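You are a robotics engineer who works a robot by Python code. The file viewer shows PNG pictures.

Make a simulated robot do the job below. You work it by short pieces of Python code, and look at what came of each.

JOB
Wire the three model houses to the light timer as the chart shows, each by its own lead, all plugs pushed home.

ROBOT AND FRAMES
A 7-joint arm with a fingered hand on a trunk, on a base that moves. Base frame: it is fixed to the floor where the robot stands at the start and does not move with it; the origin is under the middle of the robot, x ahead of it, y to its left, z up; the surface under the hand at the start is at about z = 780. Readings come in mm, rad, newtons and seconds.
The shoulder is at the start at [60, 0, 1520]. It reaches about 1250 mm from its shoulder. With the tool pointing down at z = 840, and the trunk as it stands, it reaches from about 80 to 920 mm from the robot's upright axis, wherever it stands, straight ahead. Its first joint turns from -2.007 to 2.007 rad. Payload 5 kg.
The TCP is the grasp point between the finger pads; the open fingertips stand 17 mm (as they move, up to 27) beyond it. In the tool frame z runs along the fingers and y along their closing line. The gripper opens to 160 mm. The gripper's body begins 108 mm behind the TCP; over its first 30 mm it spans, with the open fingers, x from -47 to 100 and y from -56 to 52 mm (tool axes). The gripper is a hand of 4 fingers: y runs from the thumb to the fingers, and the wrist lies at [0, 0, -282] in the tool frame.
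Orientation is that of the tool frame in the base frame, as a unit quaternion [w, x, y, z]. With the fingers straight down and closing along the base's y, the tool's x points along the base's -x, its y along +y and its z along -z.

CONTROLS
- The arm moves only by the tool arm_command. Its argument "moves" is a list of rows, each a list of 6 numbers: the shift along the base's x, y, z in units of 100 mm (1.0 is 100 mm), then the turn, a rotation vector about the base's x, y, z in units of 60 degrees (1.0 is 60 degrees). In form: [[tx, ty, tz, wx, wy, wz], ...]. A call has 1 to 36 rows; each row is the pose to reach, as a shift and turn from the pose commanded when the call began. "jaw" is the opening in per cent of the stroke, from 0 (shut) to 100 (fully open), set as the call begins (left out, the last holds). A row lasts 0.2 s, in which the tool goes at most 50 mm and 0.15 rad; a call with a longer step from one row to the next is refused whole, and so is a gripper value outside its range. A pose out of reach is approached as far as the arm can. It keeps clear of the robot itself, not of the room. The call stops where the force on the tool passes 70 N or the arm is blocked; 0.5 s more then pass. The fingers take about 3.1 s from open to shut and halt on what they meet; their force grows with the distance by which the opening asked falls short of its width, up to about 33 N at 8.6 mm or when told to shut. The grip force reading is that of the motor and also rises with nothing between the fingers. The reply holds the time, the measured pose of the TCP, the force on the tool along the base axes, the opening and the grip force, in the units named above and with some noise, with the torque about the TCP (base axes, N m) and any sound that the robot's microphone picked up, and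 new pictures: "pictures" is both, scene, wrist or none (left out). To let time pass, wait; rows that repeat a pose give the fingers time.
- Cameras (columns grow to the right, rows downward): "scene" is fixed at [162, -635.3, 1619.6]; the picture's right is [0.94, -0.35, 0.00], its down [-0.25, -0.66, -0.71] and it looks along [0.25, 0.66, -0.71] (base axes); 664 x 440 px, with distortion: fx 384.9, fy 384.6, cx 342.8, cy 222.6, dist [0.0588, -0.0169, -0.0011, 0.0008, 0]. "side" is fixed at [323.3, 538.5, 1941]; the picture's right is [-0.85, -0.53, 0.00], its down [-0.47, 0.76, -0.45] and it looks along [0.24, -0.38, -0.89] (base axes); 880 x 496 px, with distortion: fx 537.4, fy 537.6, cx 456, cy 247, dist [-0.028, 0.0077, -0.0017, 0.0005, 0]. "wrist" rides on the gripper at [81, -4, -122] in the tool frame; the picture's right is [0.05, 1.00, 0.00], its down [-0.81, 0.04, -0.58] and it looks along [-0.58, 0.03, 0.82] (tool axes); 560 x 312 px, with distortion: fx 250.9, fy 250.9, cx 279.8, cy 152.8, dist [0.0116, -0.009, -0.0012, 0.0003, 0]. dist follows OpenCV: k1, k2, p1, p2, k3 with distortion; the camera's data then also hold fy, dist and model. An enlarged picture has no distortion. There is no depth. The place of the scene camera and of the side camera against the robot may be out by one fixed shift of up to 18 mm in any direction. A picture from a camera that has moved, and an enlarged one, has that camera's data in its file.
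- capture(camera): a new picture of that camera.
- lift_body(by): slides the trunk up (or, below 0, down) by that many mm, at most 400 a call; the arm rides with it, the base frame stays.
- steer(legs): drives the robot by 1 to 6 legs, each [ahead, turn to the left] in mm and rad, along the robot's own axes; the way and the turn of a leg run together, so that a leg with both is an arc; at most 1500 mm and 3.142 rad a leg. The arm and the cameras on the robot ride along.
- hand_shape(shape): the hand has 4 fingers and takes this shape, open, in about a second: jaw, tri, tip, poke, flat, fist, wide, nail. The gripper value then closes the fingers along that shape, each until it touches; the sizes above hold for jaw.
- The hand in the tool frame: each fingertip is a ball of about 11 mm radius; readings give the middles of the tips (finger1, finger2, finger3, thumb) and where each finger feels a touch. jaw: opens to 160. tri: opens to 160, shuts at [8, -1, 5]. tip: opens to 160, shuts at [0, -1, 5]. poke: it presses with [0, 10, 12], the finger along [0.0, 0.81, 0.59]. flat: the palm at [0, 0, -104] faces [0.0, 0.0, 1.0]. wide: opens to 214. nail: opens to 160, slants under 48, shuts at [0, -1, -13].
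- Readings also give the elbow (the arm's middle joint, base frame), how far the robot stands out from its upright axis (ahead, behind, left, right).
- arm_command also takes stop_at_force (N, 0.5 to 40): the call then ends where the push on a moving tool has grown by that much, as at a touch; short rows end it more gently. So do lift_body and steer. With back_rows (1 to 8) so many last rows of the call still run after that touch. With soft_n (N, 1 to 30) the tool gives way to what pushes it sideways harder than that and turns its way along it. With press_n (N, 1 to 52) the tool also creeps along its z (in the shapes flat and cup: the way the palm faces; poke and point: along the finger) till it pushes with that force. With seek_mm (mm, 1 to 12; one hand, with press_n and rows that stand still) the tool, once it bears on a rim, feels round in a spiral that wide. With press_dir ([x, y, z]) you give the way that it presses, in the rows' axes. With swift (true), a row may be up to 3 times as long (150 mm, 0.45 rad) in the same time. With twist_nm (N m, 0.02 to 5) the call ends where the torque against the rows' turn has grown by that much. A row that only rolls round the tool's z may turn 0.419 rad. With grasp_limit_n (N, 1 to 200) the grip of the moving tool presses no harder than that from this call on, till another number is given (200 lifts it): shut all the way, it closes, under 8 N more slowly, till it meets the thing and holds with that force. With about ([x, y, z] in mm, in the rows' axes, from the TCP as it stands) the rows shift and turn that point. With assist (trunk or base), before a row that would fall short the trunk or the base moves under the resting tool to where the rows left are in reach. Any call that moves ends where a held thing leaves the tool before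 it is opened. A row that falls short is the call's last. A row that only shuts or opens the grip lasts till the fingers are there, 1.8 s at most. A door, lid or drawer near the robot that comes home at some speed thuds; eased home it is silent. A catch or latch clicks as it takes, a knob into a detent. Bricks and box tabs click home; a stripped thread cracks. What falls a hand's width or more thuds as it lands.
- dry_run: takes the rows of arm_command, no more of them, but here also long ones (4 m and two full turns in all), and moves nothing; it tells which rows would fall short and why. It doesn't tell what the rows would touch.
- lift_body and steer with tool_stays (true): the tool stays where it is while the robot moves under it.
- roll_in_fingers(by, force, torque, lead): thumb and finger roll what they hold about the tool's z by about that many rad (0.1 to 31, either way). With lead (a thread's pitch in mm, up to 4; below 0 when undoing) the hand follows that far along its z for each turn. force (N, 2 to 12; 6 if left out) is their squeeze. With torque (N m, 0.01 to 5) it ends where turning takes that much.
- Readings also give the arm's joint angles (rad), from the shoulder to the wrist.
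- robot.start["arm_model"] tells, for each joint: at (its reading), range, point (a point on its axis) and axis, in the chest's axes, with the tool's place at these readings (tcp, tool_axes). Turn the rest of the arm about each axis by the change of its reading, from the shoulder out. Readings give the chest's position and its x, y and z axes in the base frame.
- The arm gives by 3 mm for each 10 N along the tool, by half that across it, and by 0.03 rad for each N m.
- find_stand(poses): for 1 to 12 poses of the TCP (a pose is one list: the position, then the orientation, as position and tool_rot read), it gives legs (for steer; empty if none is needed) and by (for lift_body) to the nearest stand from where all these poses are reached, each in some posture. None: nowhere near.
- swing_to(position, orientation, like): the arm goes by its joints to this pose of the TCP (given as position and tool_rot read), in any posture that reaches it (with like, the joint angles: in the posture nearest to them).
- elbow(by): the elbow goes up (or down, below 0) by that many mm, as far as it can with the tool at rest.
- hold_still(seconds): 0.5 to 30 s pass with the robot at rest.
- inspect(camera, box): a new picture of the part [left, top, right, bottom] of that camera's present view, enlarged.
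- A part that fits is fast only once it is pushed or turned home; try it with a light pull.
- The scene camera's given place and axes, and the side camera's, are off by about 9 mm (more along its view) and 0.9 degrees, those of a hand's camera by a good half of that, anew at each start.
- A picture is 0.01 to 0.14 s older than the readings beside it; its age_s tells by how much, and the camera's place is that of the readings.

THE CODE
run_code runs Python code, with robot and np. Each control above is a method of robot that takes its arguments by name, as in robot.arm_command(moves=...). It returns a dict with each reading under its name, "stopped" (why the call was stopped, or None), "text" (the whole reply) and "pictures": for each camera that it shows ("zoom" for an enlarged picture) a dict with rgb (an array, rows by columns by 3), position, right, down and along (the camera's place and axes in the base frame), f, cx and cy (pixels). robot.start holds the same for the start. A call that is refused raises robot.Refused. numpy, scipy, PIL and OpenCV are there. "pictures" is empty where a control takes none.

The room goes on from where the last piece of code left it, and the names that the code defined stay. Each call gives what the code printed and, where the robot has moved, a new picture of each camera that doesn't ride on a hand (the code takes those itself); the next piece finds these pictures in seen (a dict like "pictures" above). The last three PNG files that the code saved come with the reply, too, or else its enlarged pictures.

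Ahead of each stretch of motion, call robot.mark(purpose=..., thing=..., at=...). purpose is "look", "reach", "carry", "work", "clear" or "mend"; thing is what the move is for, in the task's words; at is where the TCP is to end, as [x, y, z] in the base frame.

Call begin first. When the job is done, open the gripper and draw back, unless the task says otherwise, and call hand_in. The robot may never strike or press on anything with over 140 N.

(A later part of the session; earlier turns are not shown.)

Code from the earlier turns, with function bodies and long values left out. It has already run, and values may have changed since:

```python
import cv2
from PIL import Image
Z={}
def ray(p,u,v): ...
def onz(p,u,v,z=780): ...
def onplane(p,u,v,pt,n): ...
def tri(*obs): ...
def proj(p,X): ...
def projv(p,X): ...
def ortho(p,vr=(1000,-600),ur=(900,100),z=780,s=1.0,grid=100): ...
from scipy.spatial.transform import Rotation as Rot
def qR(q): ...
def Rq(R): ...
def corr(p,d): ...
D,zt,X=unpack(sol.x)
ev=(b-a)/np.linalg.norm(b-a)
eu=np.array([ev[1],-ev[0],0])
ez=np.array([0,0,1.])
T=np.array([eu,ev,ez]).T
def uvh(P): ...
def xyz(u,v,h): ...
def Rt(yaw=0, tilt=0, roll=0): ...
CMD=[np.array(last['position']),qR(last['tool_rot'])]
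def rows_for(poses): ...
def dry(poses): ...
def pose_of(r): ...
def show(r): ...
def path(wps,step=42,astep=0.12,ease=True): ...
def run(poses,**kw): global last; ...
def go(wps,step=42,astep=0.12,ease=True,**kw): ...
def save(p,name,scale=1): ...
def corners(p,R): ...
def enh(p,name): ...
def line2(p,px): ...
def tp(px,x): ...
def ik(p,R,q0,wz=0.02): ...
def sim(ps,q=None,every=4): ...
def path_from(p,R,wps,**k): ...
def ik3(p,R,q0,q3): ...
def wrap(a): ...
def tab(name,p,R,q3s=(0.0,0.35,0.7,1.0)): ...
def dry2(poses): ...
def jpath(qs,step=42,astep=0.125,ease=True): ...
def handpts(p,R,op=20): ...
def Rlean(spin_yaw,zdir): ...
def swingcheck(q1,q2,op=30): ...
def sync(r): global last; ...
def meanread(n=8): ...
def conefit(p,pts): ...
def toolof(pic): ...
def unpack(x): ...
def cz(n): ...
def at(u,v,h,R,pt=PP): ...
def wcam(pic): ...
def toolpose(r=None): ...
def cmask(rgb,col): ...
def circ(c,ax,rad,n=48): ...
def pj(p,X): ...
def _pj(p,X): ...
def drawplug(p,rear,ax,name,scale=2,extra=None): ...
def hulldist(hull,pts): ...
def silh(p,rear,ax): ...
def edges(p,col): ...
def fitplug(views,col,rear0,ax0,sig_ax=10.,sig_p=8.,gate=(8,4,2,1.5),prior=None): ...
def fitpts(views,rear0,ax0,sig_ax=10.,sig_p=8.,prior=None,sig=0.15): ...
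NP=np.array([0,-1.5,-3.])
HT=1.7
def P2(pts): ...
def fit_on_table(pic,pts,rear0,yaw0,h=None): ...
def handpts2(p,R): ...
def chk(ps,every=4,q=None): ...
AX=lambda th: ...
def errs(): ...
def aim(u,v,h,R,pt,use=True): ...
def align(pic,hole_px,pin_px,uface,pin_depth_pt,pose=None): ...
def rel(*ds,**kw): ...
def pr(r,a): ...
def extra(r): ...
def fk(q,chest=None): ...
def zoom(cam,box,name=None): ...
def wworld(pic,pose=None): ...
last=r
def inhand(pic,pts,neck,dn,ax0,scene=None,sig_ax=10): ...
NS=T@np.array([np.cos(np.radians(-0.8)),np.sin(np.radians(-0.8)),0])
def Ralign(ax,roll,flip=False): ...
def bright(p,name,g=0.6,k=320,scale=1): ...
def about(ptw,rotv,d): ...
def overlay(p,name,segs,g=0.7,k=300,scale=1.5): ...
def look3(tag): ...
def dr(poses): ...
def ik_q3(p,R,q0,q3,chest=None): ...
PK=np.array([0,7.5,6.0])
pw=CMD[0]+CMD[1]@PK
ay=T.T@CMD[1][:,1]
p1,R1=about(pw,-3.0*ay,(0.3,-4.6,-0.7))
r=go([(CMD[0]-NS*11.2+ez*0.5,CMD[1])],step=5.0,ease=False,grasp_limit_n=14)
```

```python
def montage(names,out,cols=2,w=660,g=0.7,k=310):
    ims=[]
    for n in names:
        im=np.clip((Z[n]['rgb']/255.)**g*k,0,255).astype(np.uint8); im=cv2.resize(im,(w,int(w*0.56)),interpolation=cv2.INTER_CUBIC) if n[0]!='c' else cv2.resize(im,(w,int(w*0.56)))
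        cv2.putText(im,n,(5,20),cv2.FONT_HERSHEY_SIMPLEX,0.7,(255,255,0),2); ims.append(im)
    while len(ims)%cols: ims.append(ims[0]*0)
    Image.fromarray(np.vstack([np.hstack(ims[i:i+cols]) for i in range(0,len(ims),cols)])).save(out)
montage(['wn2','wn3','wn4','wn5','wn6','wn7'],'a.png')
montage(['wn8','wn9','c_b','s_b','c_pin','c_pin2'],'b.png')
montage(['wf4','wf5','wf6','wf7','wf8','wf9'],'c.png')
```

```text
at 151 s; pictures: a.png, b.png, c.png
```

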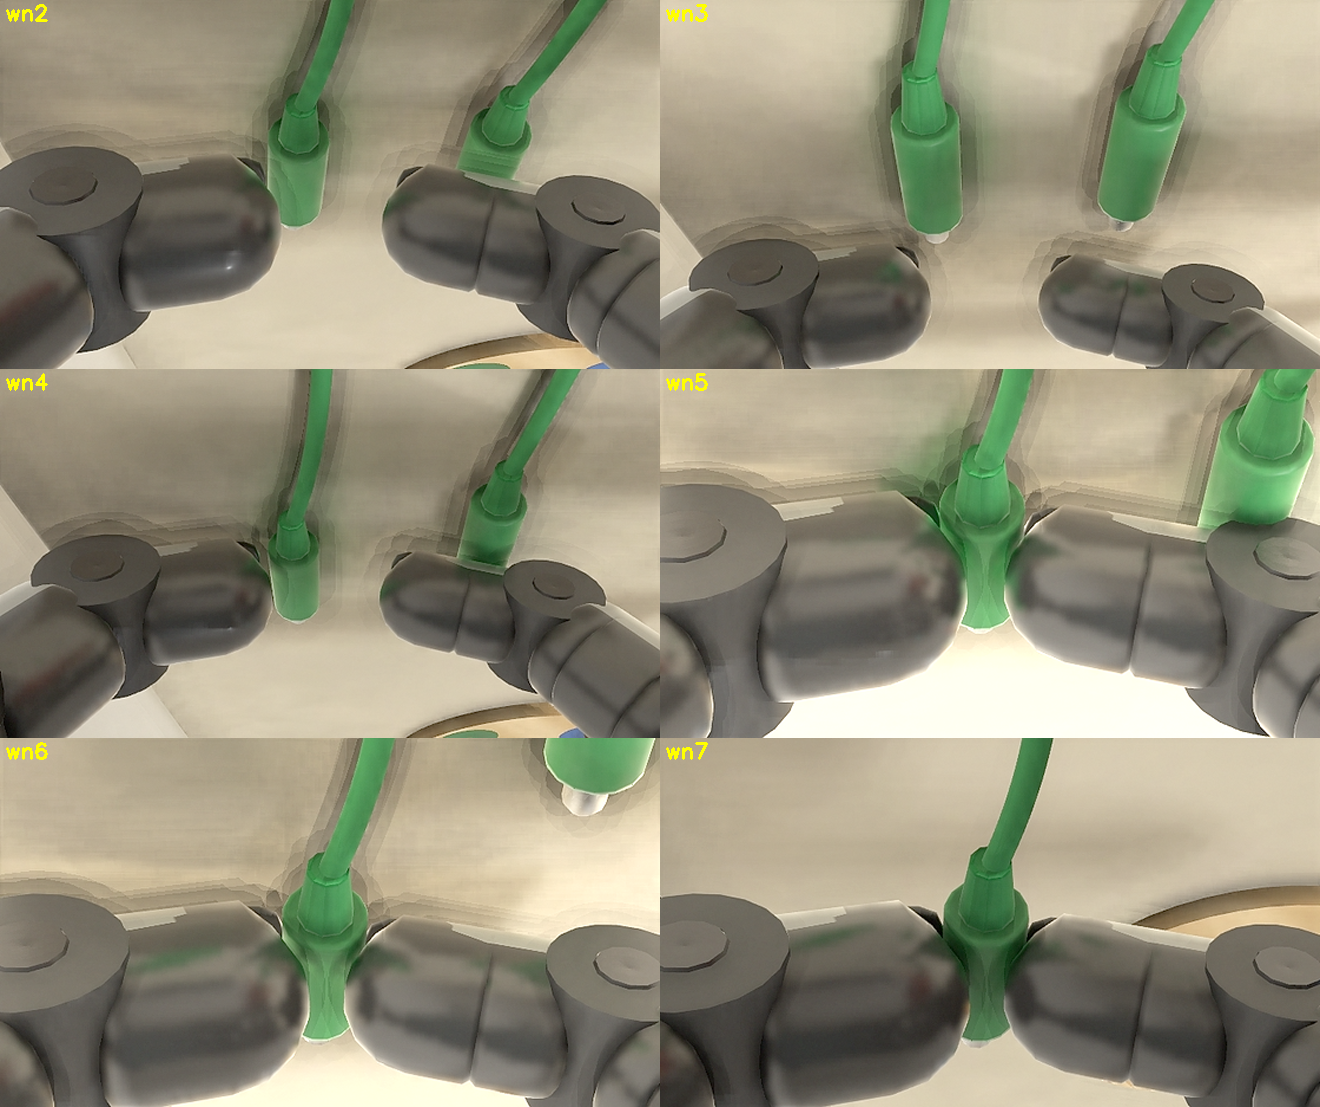

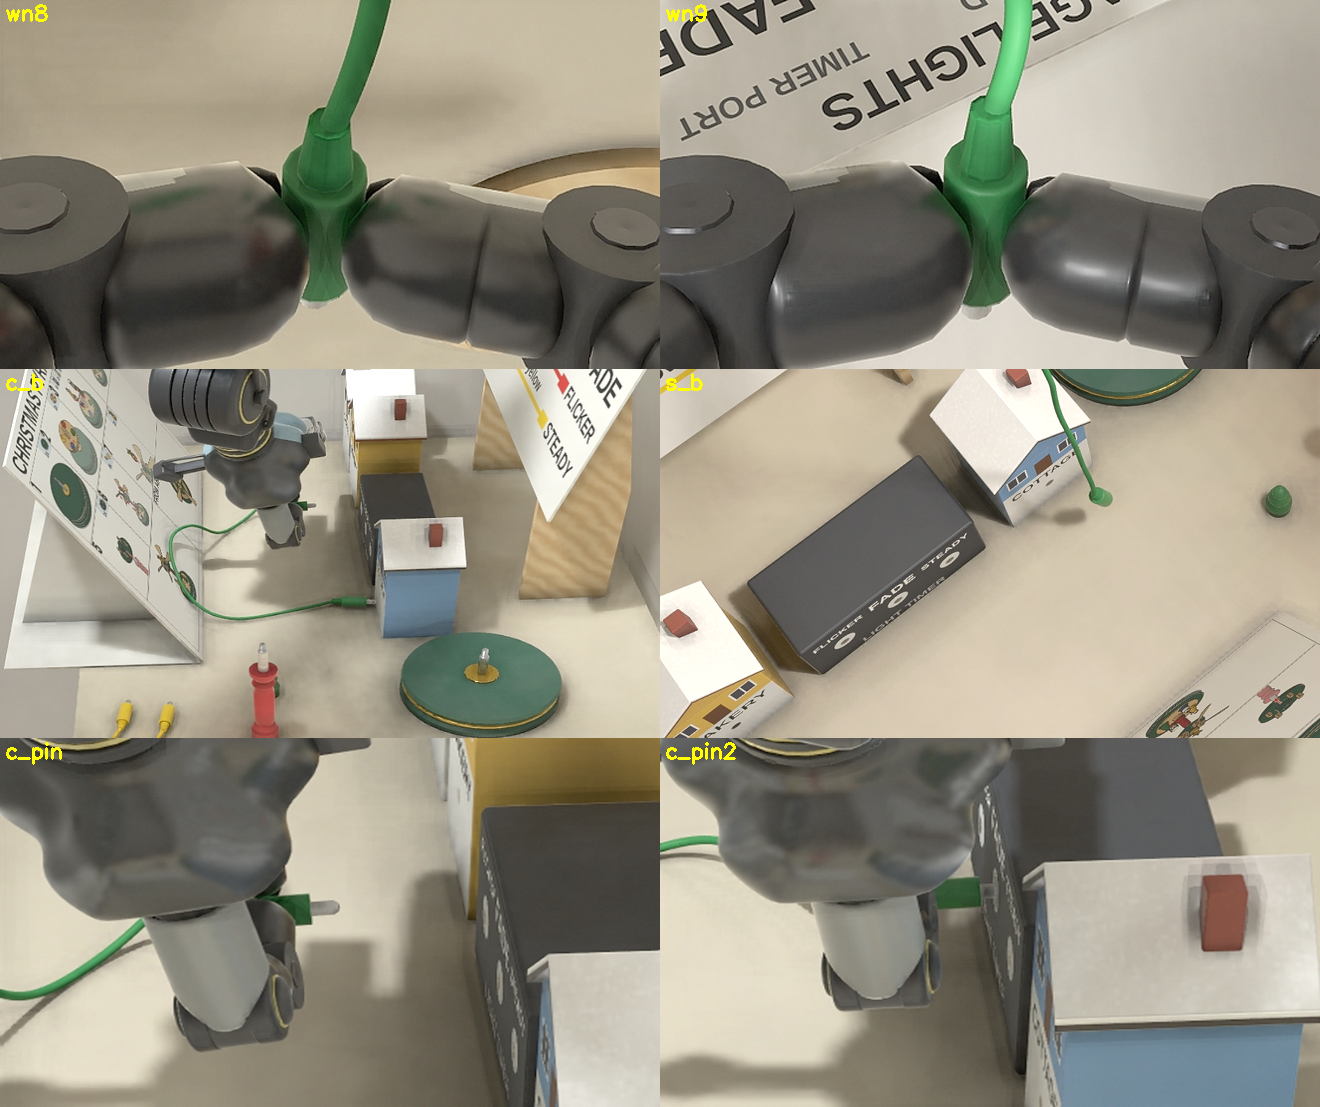

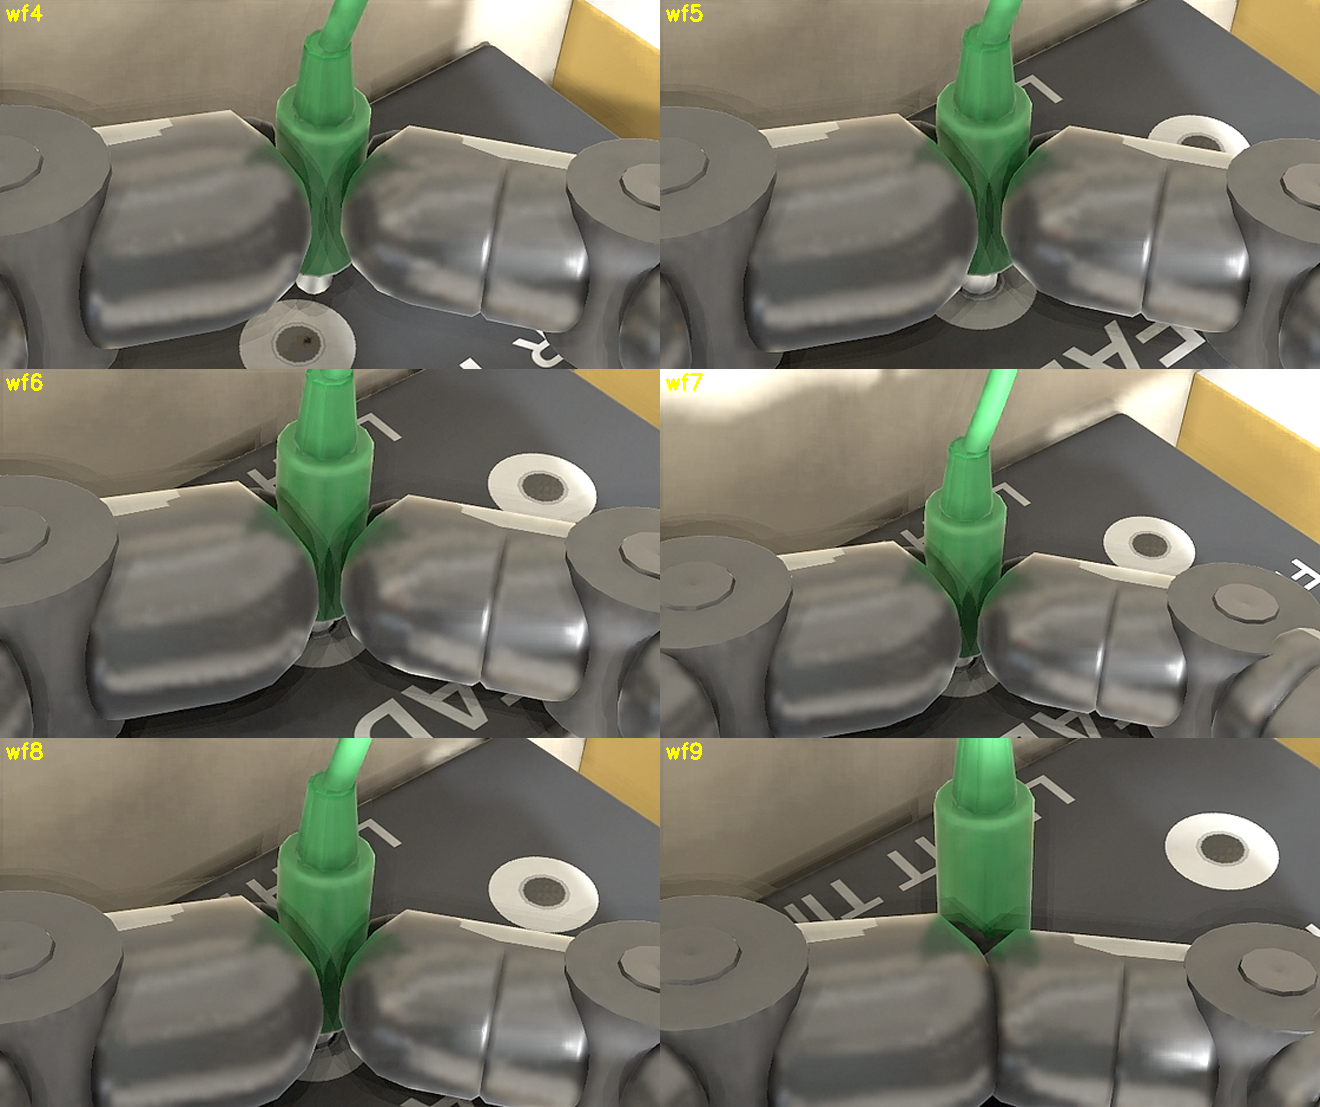

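```python
p=zoom('scene',[350,320,470,420],'c_r'); bright(p,'a.png',0.8,280,1.5)
p=zoom('side',[540,120,660,230],'s_r'); bright(p,'b.png',0.7,300,1.4)
p=zoom('side',[596,168,630,198],'s_r2'); bright(p,'c.png',0.7,300)
p=zoom('scene',[362,346,402,382],'c_r2')
```

```text
at 151 s; pictures: a.png, b.png, c.png
```

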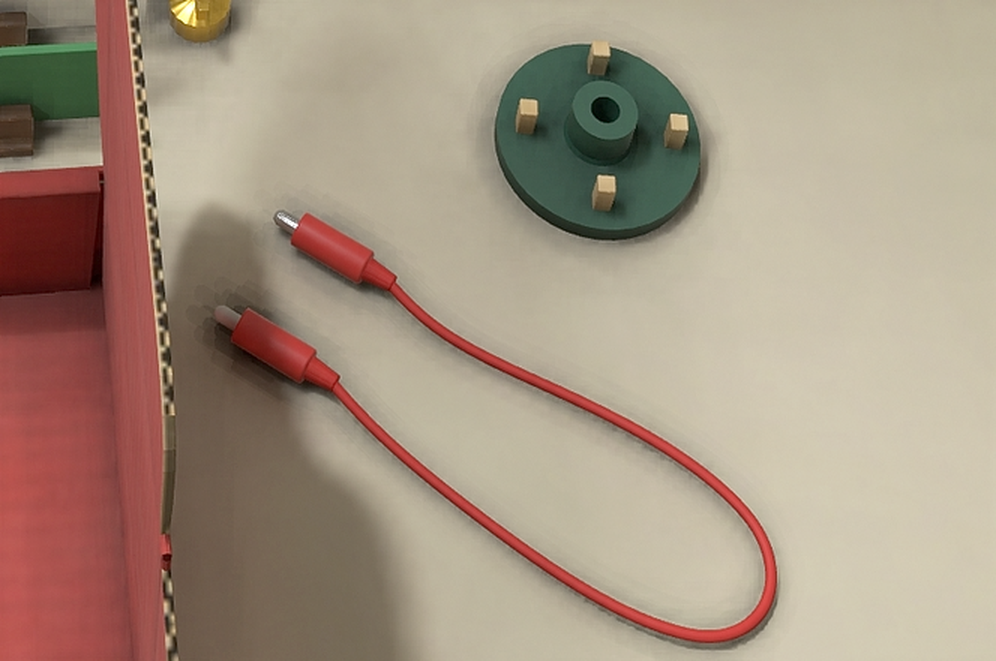

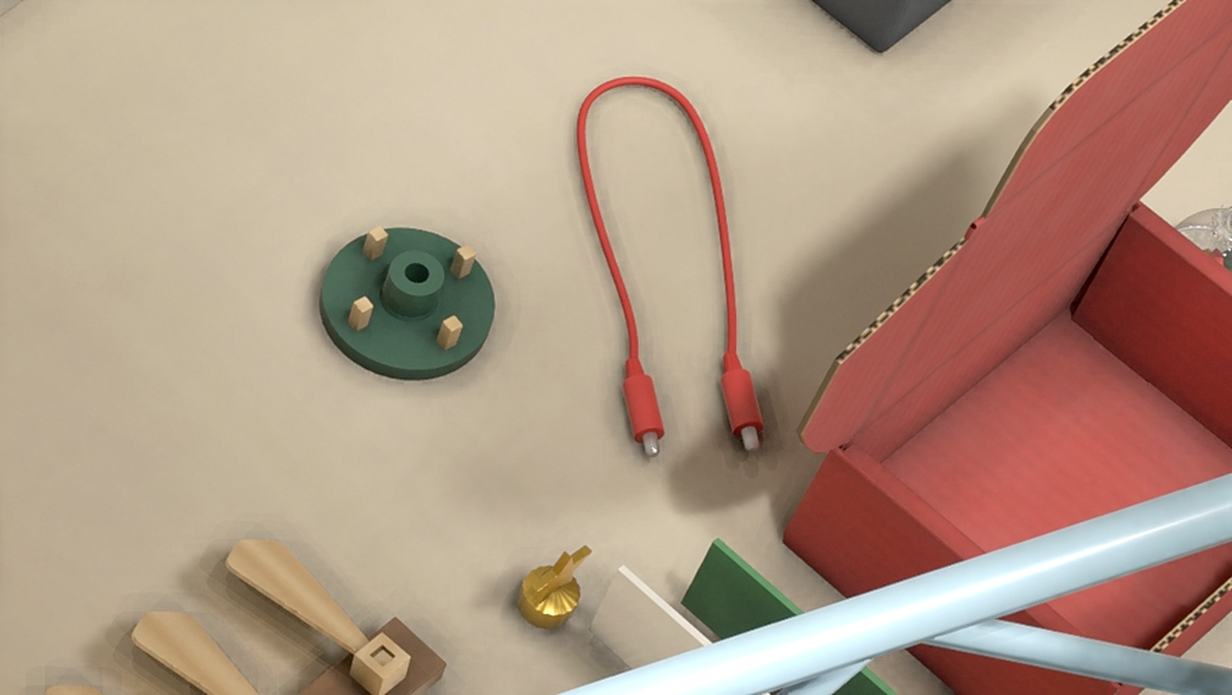

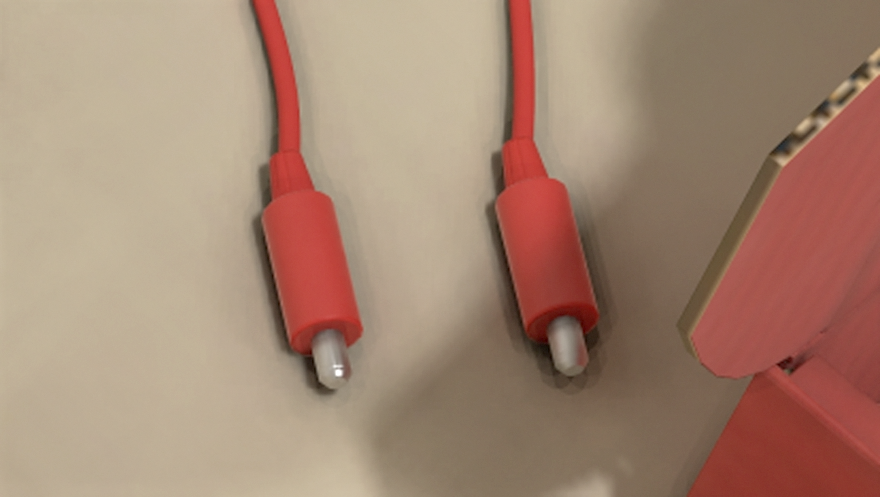

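```python
c1=cz('c_r'); s1=cz('s_r'); s2_=cz('s_r2')
def t2(a,b,sa=1.5,sb=1.4,pb=None):
    P,res=tri((c1,a[0]/sa,a[1]/sa),(pb or s1,b[0]/sb,b[1]/sb)); return uvh(P).round(1),np.round(res[0],1)
print('r1 front',t2((297,227),(326,340),sb=1,pb=s2_),'rear',t2((366,267),(297,207),sb=1,pb=s2_))
print('r2 front',t2((239,325),(563,324),sb=1,pb=s2_),'rear',t2((308,366),(531,195),sb=1,pb=s2_))
for n,a in {'r1f':(297,227),'r1r':(366,267),'r2f':(239,325),'r2r':(308,366)}.items(): print(n,uvh(onz(c1,a[0]/1.5,a[1]/1.5,zt+7)).round(1))
print('hub top',t2((605,108),(416,272)))
print('peg',t2((528,104),(450,321)),t2((604,181),(464,252)),t2((600,46),(360,303)))
print('lid tab',t2((165,550),(974,228)))
print('box corner',t2((103,172),(835,450)))
print('finial',t2((200,12),(549,594)))
cab=[(393,282),(430,322),(480,356),(560,392),(640,432),(710,478),(755,530),(770,580),(755,620),(710,637),(650,625),(570,580),(480,515),(400,452),(335,385)]
W_=np.array([uvh(onz(c1,a/1.5,b/1.5,zt+3)) for a,b in cab]); print(W_.round(0)[:,:2].tolist(),np.linalg.norm(np.diff(W_,axis=0),axis=1).sum())
```

```text
r1 front (array([ 456.1, -163.4,    7.5]), np.float64(0.1)) rear (array([ 477.2, -179.3,    7.6]), np.float64(0.2))
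r2 front (array([ 432.2, -195.9,    7.5]), np.float64(0.1)) rear (array([ 453. , -211.3,    7.5]), np.float64(0.2))
r1f [ 456.3 -163.2    7. ]
r1r [ 477.5 -179.     7. ]
r2f [ 432.4 -195.7    7. ]
r2r [ 453.3 -211.1    7. ]
hub top (array([ 565.3, -137.7,   26.9]), np.float64(0.2))
peg (array([ 540.4, -132.7,   24.1]), np.float64(0.4)) (array([ 560.5, -162.1,   22.9]), np.float64(0.2)) (array([ 570.3, -112.1,   23.2]), np.float64(0.3))
lid tab (array([ 408.5, -286.7,   74.9]), np.float64(12.1))
box corner (array([ 389.4, -170.1,   71.2]), np.float64(0.7))
finial (array([432.5, -79.7,   8.3]), np.float64(0.3))
[[486.0, -183.0], [497.0, -198.0], [511.0, -210.0], [535.0, -224.0], [558.0, -239.0], [577.0, -255.0], [587.0, -272.0], [588.0, -287.0], [580.0, -298.0], [565.0, -302.0], [548.0, -297.0], [526.0, -282.0], [502.0, -261.0], [479.0, -239.0], [462.0, -216.0]] 317.7302703248339
at 151 s; pictures: none, as the robot has not moved
```

```python
HT
ax1=np.array([np.cos(np.radians(143)),np.sin(np.radians(143))]); pn1=np.array([477.3,-179.2])+5.5*ax1
Rr=Rt(172,16,4); Pr=at(*pn1,HT+5,Rr,NP)
tab('red',Pr,Rr)
Rf_=Rt(-0.8,10,38); tab('fade',at(480,614,36,Rf_,NP),Rf_)
print(HT,last['joint angles'])
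# direct way, turning counter-clockwise
def way(sg):
    yT=172 if sg>0 else -188
    return [(xyz(462,822,90),Rt(4,40,24)),(xyz(445,770,230),Rt(4+sg*8,25,20)),(xyz(450,520,330),Rt(yT*0.35,12,12)),(xyz(470,150,300),Rt(yT*0.75,12,6)),(xyz(490,-150,200),Rt(yT,16,4)),(Pr+[0,0,60],Rr)]
for sg in (1,-1):
    print(sg); chk(path(way(sg)),every=3)
```

```text
red
   [0.67 1.33 0.   1.83] A [-0.5   0.27  1.86] B [ 2.64 -0.27 -1.28] elbow [ 521. -158.  736.]
   [1.   1.39 0.35 1.83] A [-1.27  0.55  2.42] B [ 1.87 -0.55 -0.72] elbow [ 450. -289.  710.]
   [1.32 1.58 0.7  1.83] A [-1.61  0.95  2.5 ] B [ 1.53 -0.95 -0.65] elbow [ 343. -392.  622.]
   [1.59 1.88 1.   1.83] A [-1.89  1.37  2.41] B [ 1.26 -1.37 -0.73] elbow [ 225. -420.  485.]
fade
   [-0.56  1.38 -0.    1.71] A [2.69 0.63 2.96] B [-0.45 -0.63 -0.18] elbow [385. 395. 711.]
   [-0.24  1.44  0.35  1.71] A [2.92 0.52 2.37] B [-0.23 -0.52 -0.77] elbow [478. 291. 686.]
   [0.06 1.61 0.7  1.71] A [-2.98  0.5   1.59] B [ 0.16 -0.5  -1.55] elbow [534. 166. 606.]
   [0.29 1.88 1.   1.71] A [-2.7   0.62  0.9 ] B [ 0.44 -0.62 -2.24] elbow [526.  59. 486.]
1.7 [-0.791, 1.625, 0.319, 1.07, 1.021, -0.819, -1.719]
1
0 [469. 827.  59.] [-0.77  1.56  0.33  1.15  1.03 -0.8  -1.73] 0.0 u 225.0 485.0 elb [285. 464. 623.]
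3 [450. 798. 177.] [-0.64  1.25  0.39  1.49  1.1  -0.59 -1.89] 0.0 u 262.0 465.0 elb [333. 421. 777.]
6 [442. 736. 260.] [-0.54  1.02  0.35  1.71  1.28 -0.29 -2.27] 0.0 u 309.0 470.0 elb [345. 361. 887.]
9 [444. 642. 307.] [-0.66  0.82  0.    1.89  1.2   0.14 -2.43] 0.0 u 333.0 503.0 elb [285. 344. 967.]
12 [449. 535. 330.] [-0.59  0.74 -0.09  1.99  0.95  0.38 -2.61] 0.0 u 323.0 529.0 elb [ 292.  302. 1001.]
15 [454. 432. 328.] [-0.39  0.69 -0.02  2.1   0.82  0.41 -3.  ] 0.0 u 325.0 545.0 elb [ 330.  243. 1016.]
18 [460. 324. 320.] [ 0.04  0.7   0.29  2.19  0.24  0.35 -3.  ] 0.0 u 335.0 564.0 elb [ 396.  120. 1015.]
21 [466. 213. 308.] [ 0.4   0.75  0.48  2.24 -0.33  0.4  -3.  ] 0.0 u 340.0 579.0 elb [ 425.    4. 1000.]
24 [474.  96. 292.] [ 0.84  0.9   0.76  2.25 -0.92  0.62 -3.  ] 0.0 u 362.0 594.0 elb [ 426. -168.  944.]
27 [487. -24. 266.] [ 1.42  1.67  1.35  2.23 -1.57  1.56 -3.  ] 2.9 u 393.0 618.0 elb [ 313. -409.  600.]
30 [ 493. -135.  217.] [ 0.27  0.95 -0.36  2.08 -2.65 -0.48 -2.04] 0.0 u 429.0 631.0 elb [488.  16. 918.]
33 [ 478. -174.  109.] [ 0.41  1.15 -0.28  1.98 -2.66 -0.34 -2.15] 0.0 u 423.0 615.0 elb [528. -42. 824.]
35 [ 472. -177.   64.] [ 0.44  1.24 -0.25  1.93 -2.65 -0.3  -2.16] 0.0 u 417.0 610.0 elb [538. -57. 783.]
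-1
0 [469. 827.  59.] [-0.77  1.56  0.33  1.15  1.03 -0.8  -1.73] 0.0 u 225.0 485.0 elb [285. 464. 623.]
3 [450. 798. 177.] [-0.65  1.28  0.42  1.45  1.22 -0.69 -1.88] 0.0 u 247.0 482.0 elb [329. 427. 765.]
6 [442. 738. 258.] [-0.54  1.1   0.52  1.61  1.51 -0.72 -1.95] 0.0 u 261.0 504.0 elb [352. 377. 851.]
9 [443. 656. 302.] [-0.45  0.99  0.56  1.75  1.71 -0.79 -1.78] 0.0 u 273.0 539.0 elb [362. 333. 905.]
12 [448. 562. 327.] [-0.33  0.89  0.59  1.87  1.89 -0.81 -1.62] 0.0 u 302.0 567.0 elb [375. 281. 946.]
15 [452. 469. 329.] [-0.23  0.82  0.57  1.99  2.01 -0.77 -1.43] 0.0 u 332.0 577.0 elb [383. 237. 972.]
18 [457. 374. 324.] [-0.13  0.77  0.51  2.1   2.1  -0.71 -1.24] 0.0 u 363.0 584.0 elb [390. 194. 992.]
21 [463. 274. 315.] [ 0.    0.73  0.45  2.2   2.18 -0.62 -1.1 ] 0.0 u 387.0 592.0 elb [ 400.  143. 1004.]
24 [469. 169. 302.] [ 0.17  0.72  0.37  2.26  2.27 -0.54 -1.04] 0.0 u 406.0 585.0 elb [ 413.   81. 1008.]
27 [479.  50. 283.] [ 0.39  0.75  0.29  2.27  2.33 -0.49 -1.07] 0.0 u 435.0 598.0 elb [428.  -3. 997.]
30 [491. -68. 251.] [ 0.63  0.83  0.24  2.19  2.4  -0.48 -1.14] 0.0 u 466.0 622.0 elb [437. -98. 967.]
33 [ 488. -155.  188.] [ 0.79  0.98  0.19  2.05  2.48 -0.48 -1.14] 0.0 u 433.0 626.0 elb [ 448. -178.  905.]
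36 [ 474. -177.   78.] [ 0.76  1.19  0.1   1.94  2.42 -0.35 -1.11] 0.0 u 419.0 612.0 elb [ 491. -187.  807.]
37 [ 472. -177.   64.] [ 0.75  1.22  0.09  1.93  2.42 -0.34 -1.1 ] 0.0 u 417.0 610.0 elb [ 495. -187.  793.]
at 151 s; pictures: none, as the robot has not moved
```

```python
robot.mark(purpose='clear',thing='green plug in the chapel',at=list(xyz(450,700,250)))
p0,R0_=CMD
def eul(R): return Rot.from_matrix(T.T@R@np.array([[-1,0,0],[0,1,0],[0,0,-1.]])).as_euler('ZXY',degrees=True)*[1,1,-1]
print(eul(R0_))
y=R0_[:,1]
ps=[(p0+y*1.5,R0_),(p0+y*3.5,R0_),(p0+y*4.5+ez*1,R0_),(p0+y*4.5+ez*5-eu*1,R0_)]
CM0=list(CMD); CMD[:]=ps[-1]
ps+=path([(xyz(469,829,70),Rt(4,45,24)),(xyz(456,800,150),Rt(0,35,22)),(xyz(450,700,250),Rt(-20,20,18))])
CMD[:]=CM0
chk(ps,every=2)
r=run(ps,jaw=22,grasp_limit_n=200); print(extra(r))
p=zoom('side',[200,380,330,480],'s_ch'); bright(p,'a.png',0.7,300)
p=zoom('scene',[290,80,400,190],'c_ch'); bright(p,'b.png',0.7,300,1.5)
```

```text
[ 4.51 24.25 46.56]
0 [474. 831.  40.] [-0.79  1.62  0.32  1.07  1.04 -0.82 -1.74] 0.0 u 221.0 488.0 elb [274. 466. 593.]
2 [474. 834.  42.] [-0.79  1.62  0.32  1.06  1.04 -0.82 -1.75] 0.0 u 221.0 488.0 elb [273. 467. 593.]
4 [470. 830.  65.] [-0.78  1.56  0.33  1.14  1.05 -0.82 -1.74] 0.0 u 221.0 485.0 elb [281. 466. 622.]
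6 [458. 806. 137.] [-0.69  1.37  0.39  1.36  1.15 -0.76 -1.81] 0.0 u 235.0 484.0 elb [314. 445. 719.]
8 [451. 763. 200.] [-0.6   1.22  0.47  1.52  1.35 -0.74 -1.88] 0.0 u 251.0 500.0 elb [343. 409. 793.]
10 [450. 711. 243.] [-0.5   1.12  0.53  1.64  1.5  -0.73 -1.91] 0.0 u 272.0 518.0 elb [367. 368. 845.]
11 [450. 700. 250.] [-0.48  1.1   0.54  1.66  1.53 -0.73 -1.92] 0.0 u 276.0 522.0 elb [371. 358. 854.]
t 154.4 stop None uvh [452.2 699.5 248.9] F [-0.9 -0.4  0.5] Tq [-0.    0.01  0.04] open 37.0 ff 0.0 q [-0.482, 1.098, 0.532, 1.662, 1.531, -0.717, -1.913] elbow [367. 359. 859.]
   cmd-meas [-2.2  0.5  1.1] [-0.27  0.14 -0.14]
['fingertips: [[30.4, 28.6, 6.6], [0.0, 28.0, 6.4], [-29.7, 29.1, 5.7], [-0.5, -31.1, 3.6]]']
at 154 s; pictures: scene, side, a.png, b.png
```

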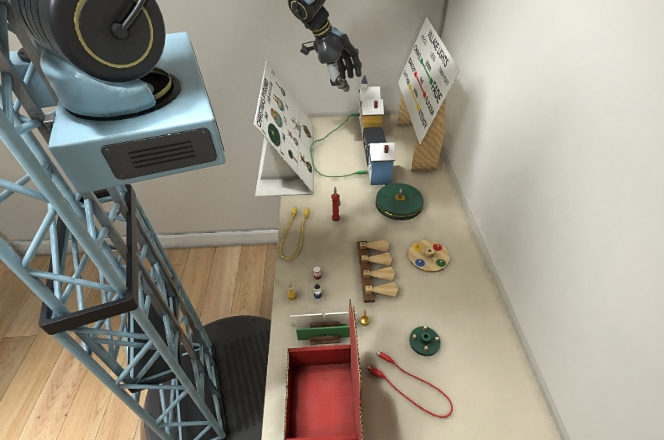

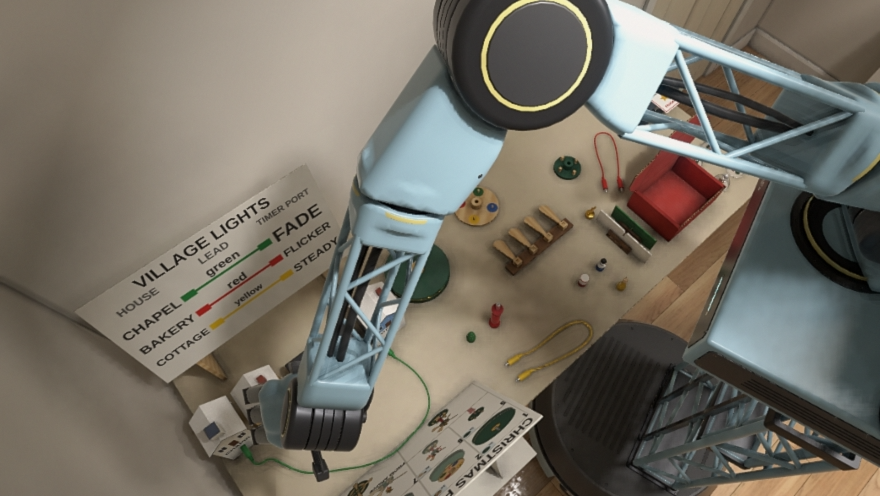

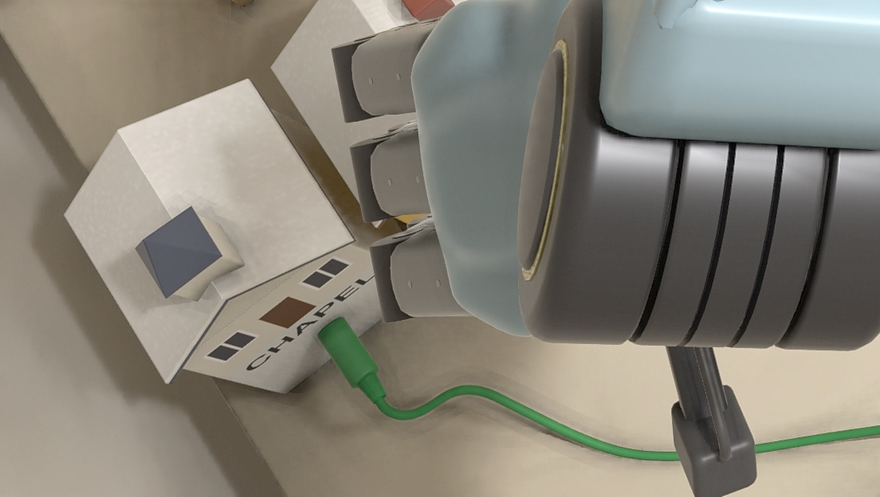

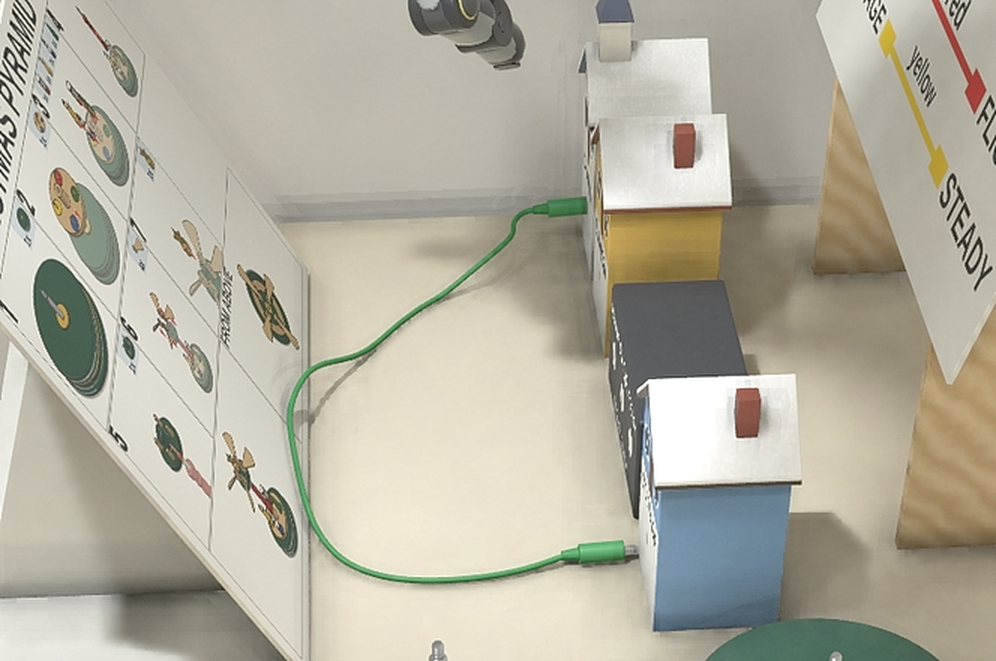

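```python
robot.mark(purpose='reach',thing='red lead, first plug',at=list(Pr))
r=robot.hand_shape(shape='nail'); last=r; show(r)
Rr=Rt(172,16,4); Pr=at(*pn1,HT+5,Rr,NP)
ps=path([(xyz(452,520,310),Rt(-62,12,12)),(xyz(470,150,290),Rt(-138,12,6)),(xyz(488,-135,190),Rt(-184,16,4)),(Pr+[0,0,42],Rr)],step=46,astep=0.14)
chk(ps,every=3)
r=run(ps,jaw=16,pictures='wrist'); print(extra(r))
save(r['pictures']['wrist'],'a.png',2)
p=zoom('wrist',[200,70,400,190],'wr1'); bright(p,'b.png',0.8,290,2)
p=zoom('scene',[340,290,470,400],'c_r3'); bright(p,'c.png',0.8,280,1.5)
```

```text
t 155.3 stop None uvh [452.2 699.5 249.1] F [-1.  -0.2 -1.4] Tq [-0.03  0.01 -0.01] open 159.9 ff 0.1 q [-0.482, 1.098, 0.532, 1.662, 1.529, -0.717, -1.911] elbow [367. 359. 859.]
0 [450. 684. 258.] [-0.47  1.07  0.54  1.69  1.57 -0.74 -1.88] 0.0 u 278.0 529.0 elb [371. 352. 866.]
3 [451. 583. 300.] [-0.35  0.94  0.58  1.85  1.78 -0.78 -1.68] 0.0 u 298.0 562.0 elb [382. 296. 923.]
6 [453. 477. 310.] [-0.23  0.86  0.57  1.99  1.93 -0.76 -1.45] 0.0 u 329.0 579.0 elb [393. 244. 957.]
9 [458. 367. 306.] [-0.12  0.8   0.51  2.12  2.02 -0.68 -1.22] 0.0 u 362.0 584.0 elb [401. 194. 980.]
12 [464. 252. 299.] [ 0.04  0.76  0.43  2.22  2.12 -0.59 -1.07] 0.0 u 389.0 594.0 elb [412. 134. 995.]
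15 [471. 133. 288.] [ 0.24  0.75  0.35  2.27  2.22 -0.52 -1.01] 0.0 u 412.0 583.0 elb [426.  55. 998.]
18 [483.   3. 261.] [ 0.49  0.8   0.27  2.24  2.29 -0.47 -1.07] 0.0 u 444.0 607.0 elb [441. -41. 978.]
21 [ 490. -117.  207.] [ 0.73  0.93  0.23  2.11  2.39 -0.48 -1.11] 0.0 u 455.0 624.0 elb [ 450. -148.  924.]
24 [ 478. -171.   94.] [ 0.77  1.16  0.13  1.96  2.38 -0.38 -1.08] 0.0 u 426.0 615.0 elb [ 484. -190.  820.]
26 [ 472. -177.   46.] [ 0.76  1.25  0.1   1.9   2.37 -0.34 -1.06] 0.0 u 417.0 610.0 elb [ 497. -193.  775.]
t 161.2 stop None uvh [ 471.2 -178.4   46.2] F [-0.6  0.2  0.4] Tq [ 0.05 -0.02  0.01] open 26.1 ff 0.1 q [0.763, 1.25, 0.103, 1.902, 2.354, -0.34, -1.051] elbow [ 497. -196.  776.]
   cmd-meas [ 0.7  0.9 -0.3] [ 0.06  0.02 -0.17]
['fingertips: [[29.4, 123.9, -15.1], [-0.1, 22.5, -12.6], [-29.9, 122.2, -13.4], [-0.3, -25.7, -14.4]]']
at 161 s; pictures: scene, side, a.png, b.png, c.png
```

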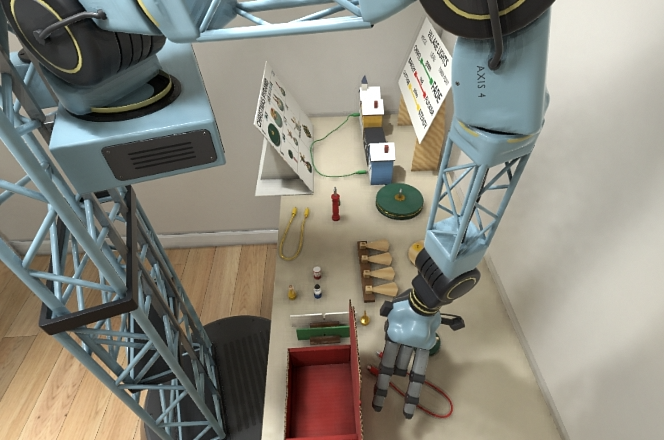

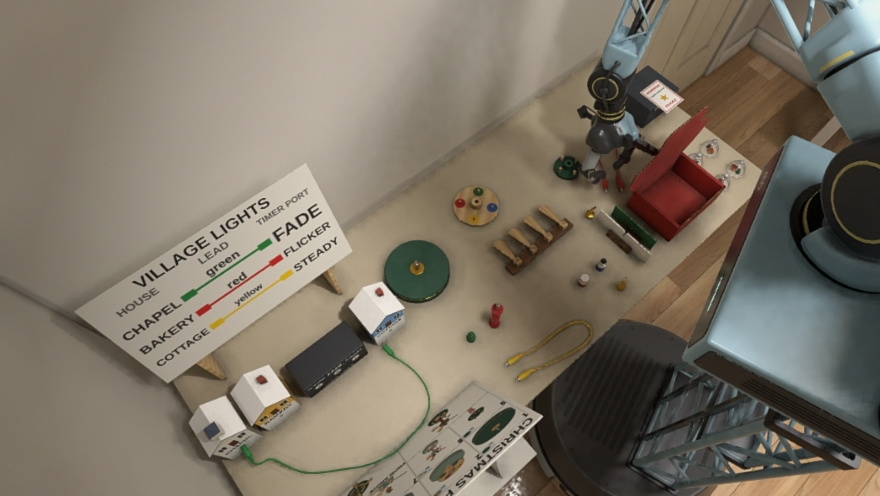

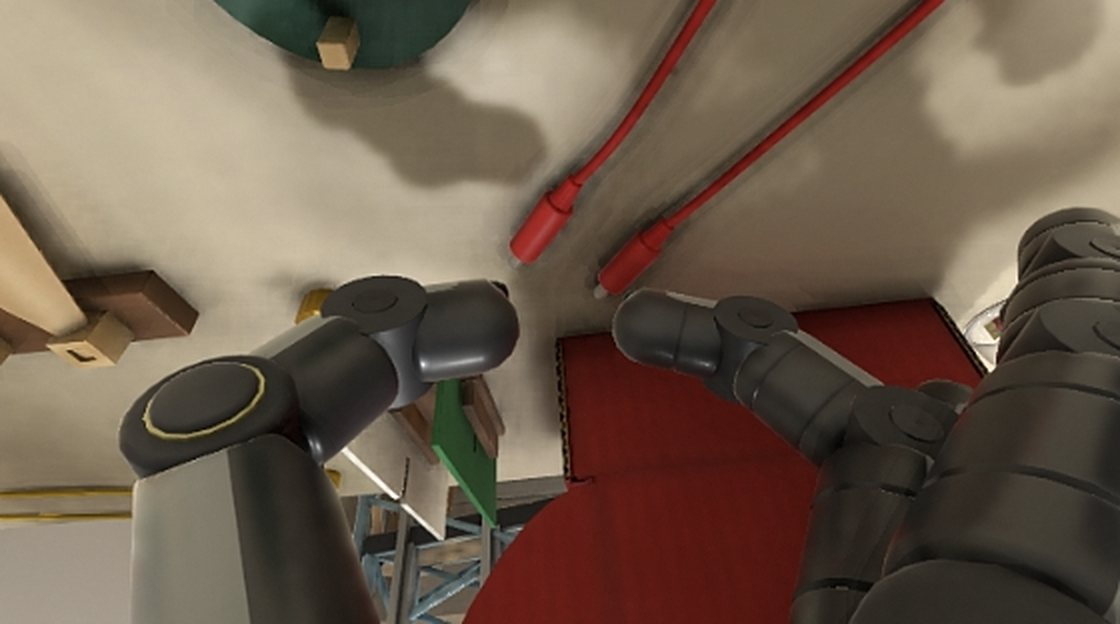

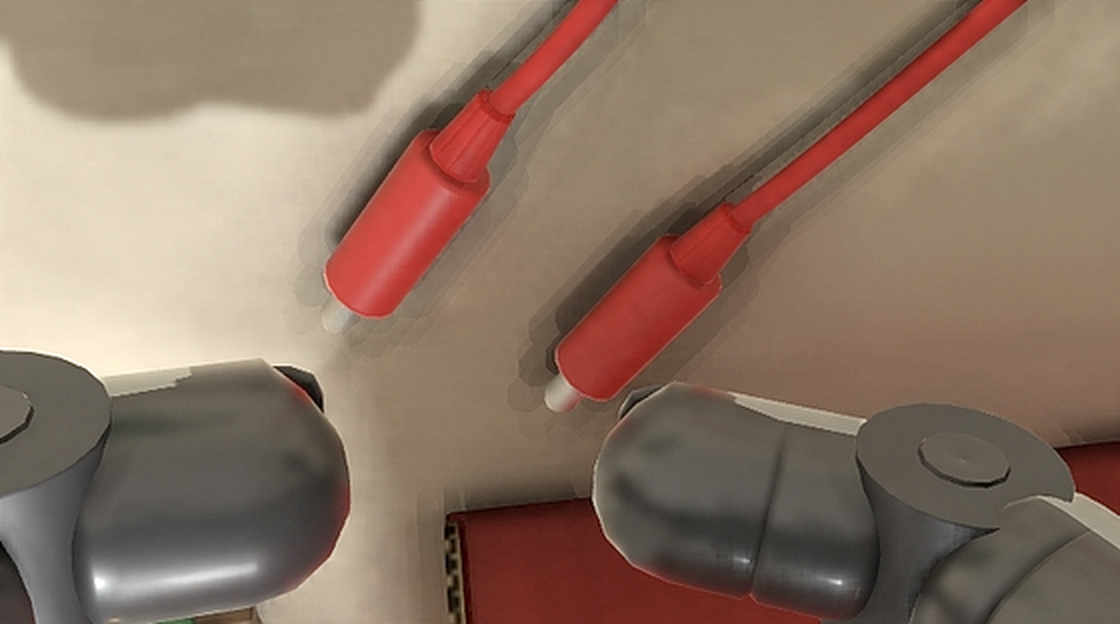

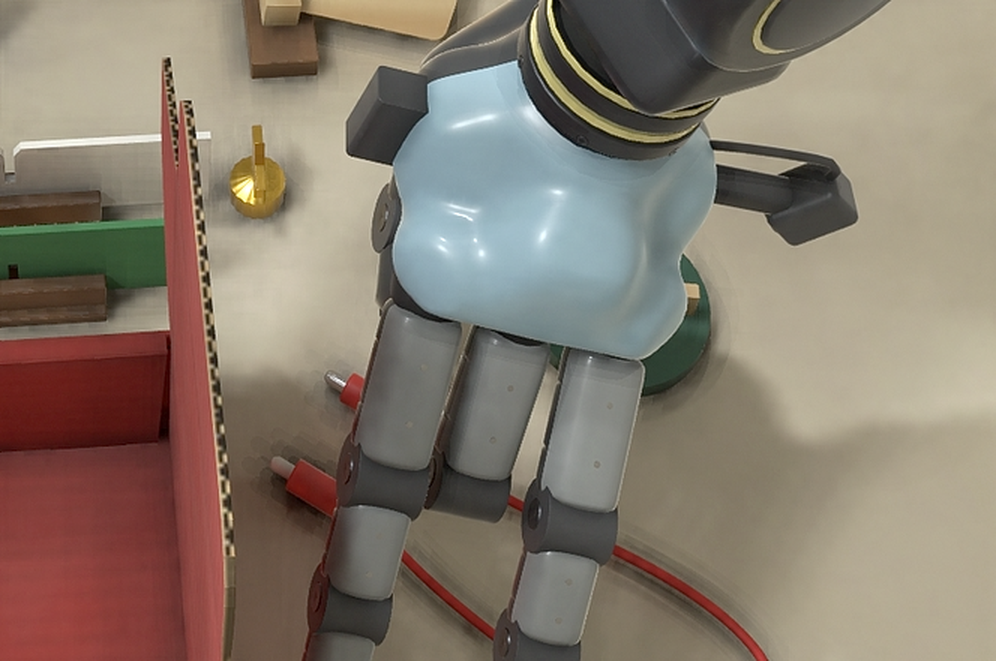

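```python
pts=[(414,141),(370,203),(327,265),(489,188),(442,250),(396,306),(334,296),(365,317),(425,130)]
rear,ax,w=fit_on_table(Z['wr1'],pts,(477.3,-179.2),143); drawplug(w,rear,ax,'a.png')
RE1,AX1=rear,ax
pts=[(657,242),(606,294),(558,346),(720,290),(668,345),(617,394),(559,372),(590,398)]
rear2,ax2,w=fit_on_table(Z['wr1'],pts,(453,-211),143)
pw=dict(r['pictures']['wrist']); pw['pose']=toolpose(); ww=wworld(pw)
for px in ((556,338),(750,318),(933,298)): print(uvh(onz(ww,px[0]/2,px[1]/2,zt+HT)).round(1))
p,R=toolpose(); print(uvh(p+R@NP).round(1),[uvh(p+R@np.array(t)).round(1) for t in last['fingertips']])
```

```text
rear [ 477.5 -180.     7.5] yaw 142.7 res 3.7
rear [ 454.5 -211.2    7.6] yaw 143.9 res 2.2
[ 390.5 -170.2    1.7]
[ 390.1 -262.2    1.7]
[ 390.5 -346.4    1.7]
[ 471.8 -177.4   48.5] [array([ 486.1, -305.4,   60.9]), array([ 471.2, -200.8,   59.4]), array([ 429.5, -294.8,   75.4]), array([ 478.1, -153.1,   57.8])]
at 161 s; pictures: a.png
```

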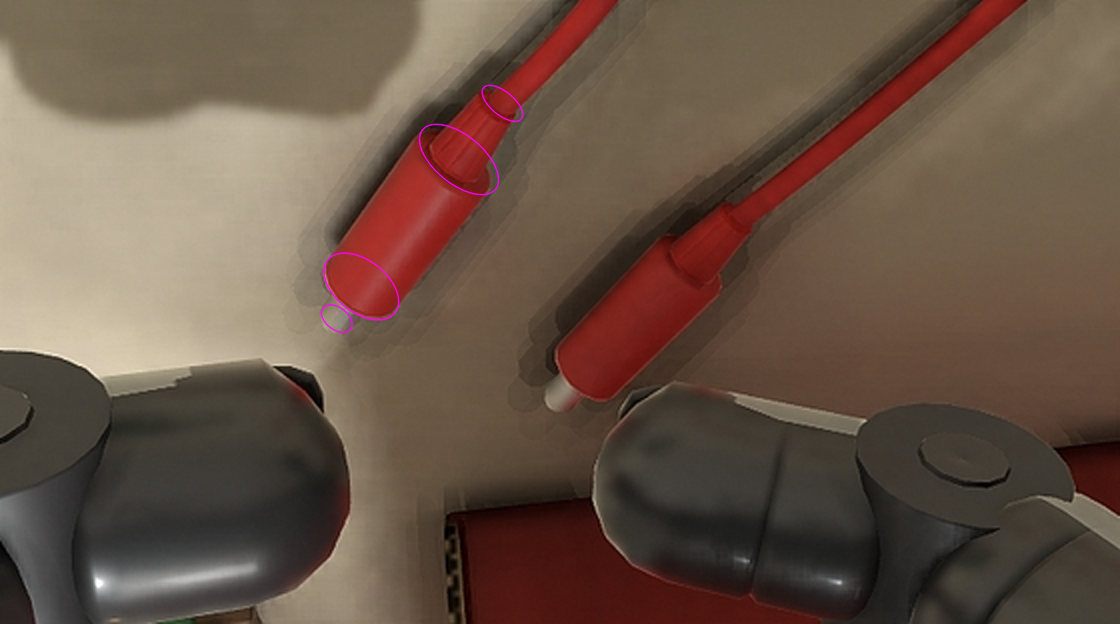

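```python
tg=uvh(RE1+AX1*9)
Rr=Rt(172,16,4.5)
pg,Rg=aim(tg[0],tg[1],HT+9,Rr,NP)
robot.mark(purpose='reach',thing='red lead, first plug',at=list(pg))
r=go([(pg,Rg)],step=16,jaw=15); print(extra(r))
r=run([tuple(CMD)]*3,press_n=3,press_dir=[0,0,-1]); print(extra(r))
p,R=toolpose(); print(uvh(p+R@NP).round(1),eul(R))
p=zoom('wrist',[220,100,360,190],'wr2'); bright(p,'a.png',0.8,290,2)
p=zoom('side',[580,150,650,200],'s_r4'); bright(p,'b.png',0.7,300,1.3)
```

```text
t 162.4 stop None uvh [ 470.3 -175.8    6.1] F [-0.2 -0.4 -0.6] Tq [ 0.03 -0.01  0.02] open 23.5 ff 0.0 q [0.737, 1.328, 0.084, 1.843, 2.332, -0.318, -1.012] elbow [ 507. -188.  737.]
   cmd-meas [0.1 1.2 2.1] [ 0.26  0.14 -0.17]
['fingertips: [[30.2, 123.2, -13.2], [0.2, 21.6, -11.7], [-31.1, 124.9, -14.7], [0.4, -24.4, -13.4]]']
t 163.2 stop None uvh [ 472.6 -175.8    4.8] F [ 0.6 -0.   0.5] Tq [0.01 0.   0.  ] open 23.5 ff 0.1 q [0.737, 1.332, 0.084, 1.841, 2.33, -0.316, -1.011] elbow [ 509. -189.  735.]
   cmd-meas [0. 0. 0.] [0. 0. 0.]
['mean force: [-0.31, -0.13, 0.11]', 'fingertips: [[30.2, 123.2, -13.2], [0.2, 21.6, -11.7], [-31.1, 124.9, -14.7], [0.4, -24.4, -13.4]]']
[ 472.4 -174.5    6.9] [172.03   4.58  15.85]
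at 163 s; pictures: scene, side, a.png, b.png
```

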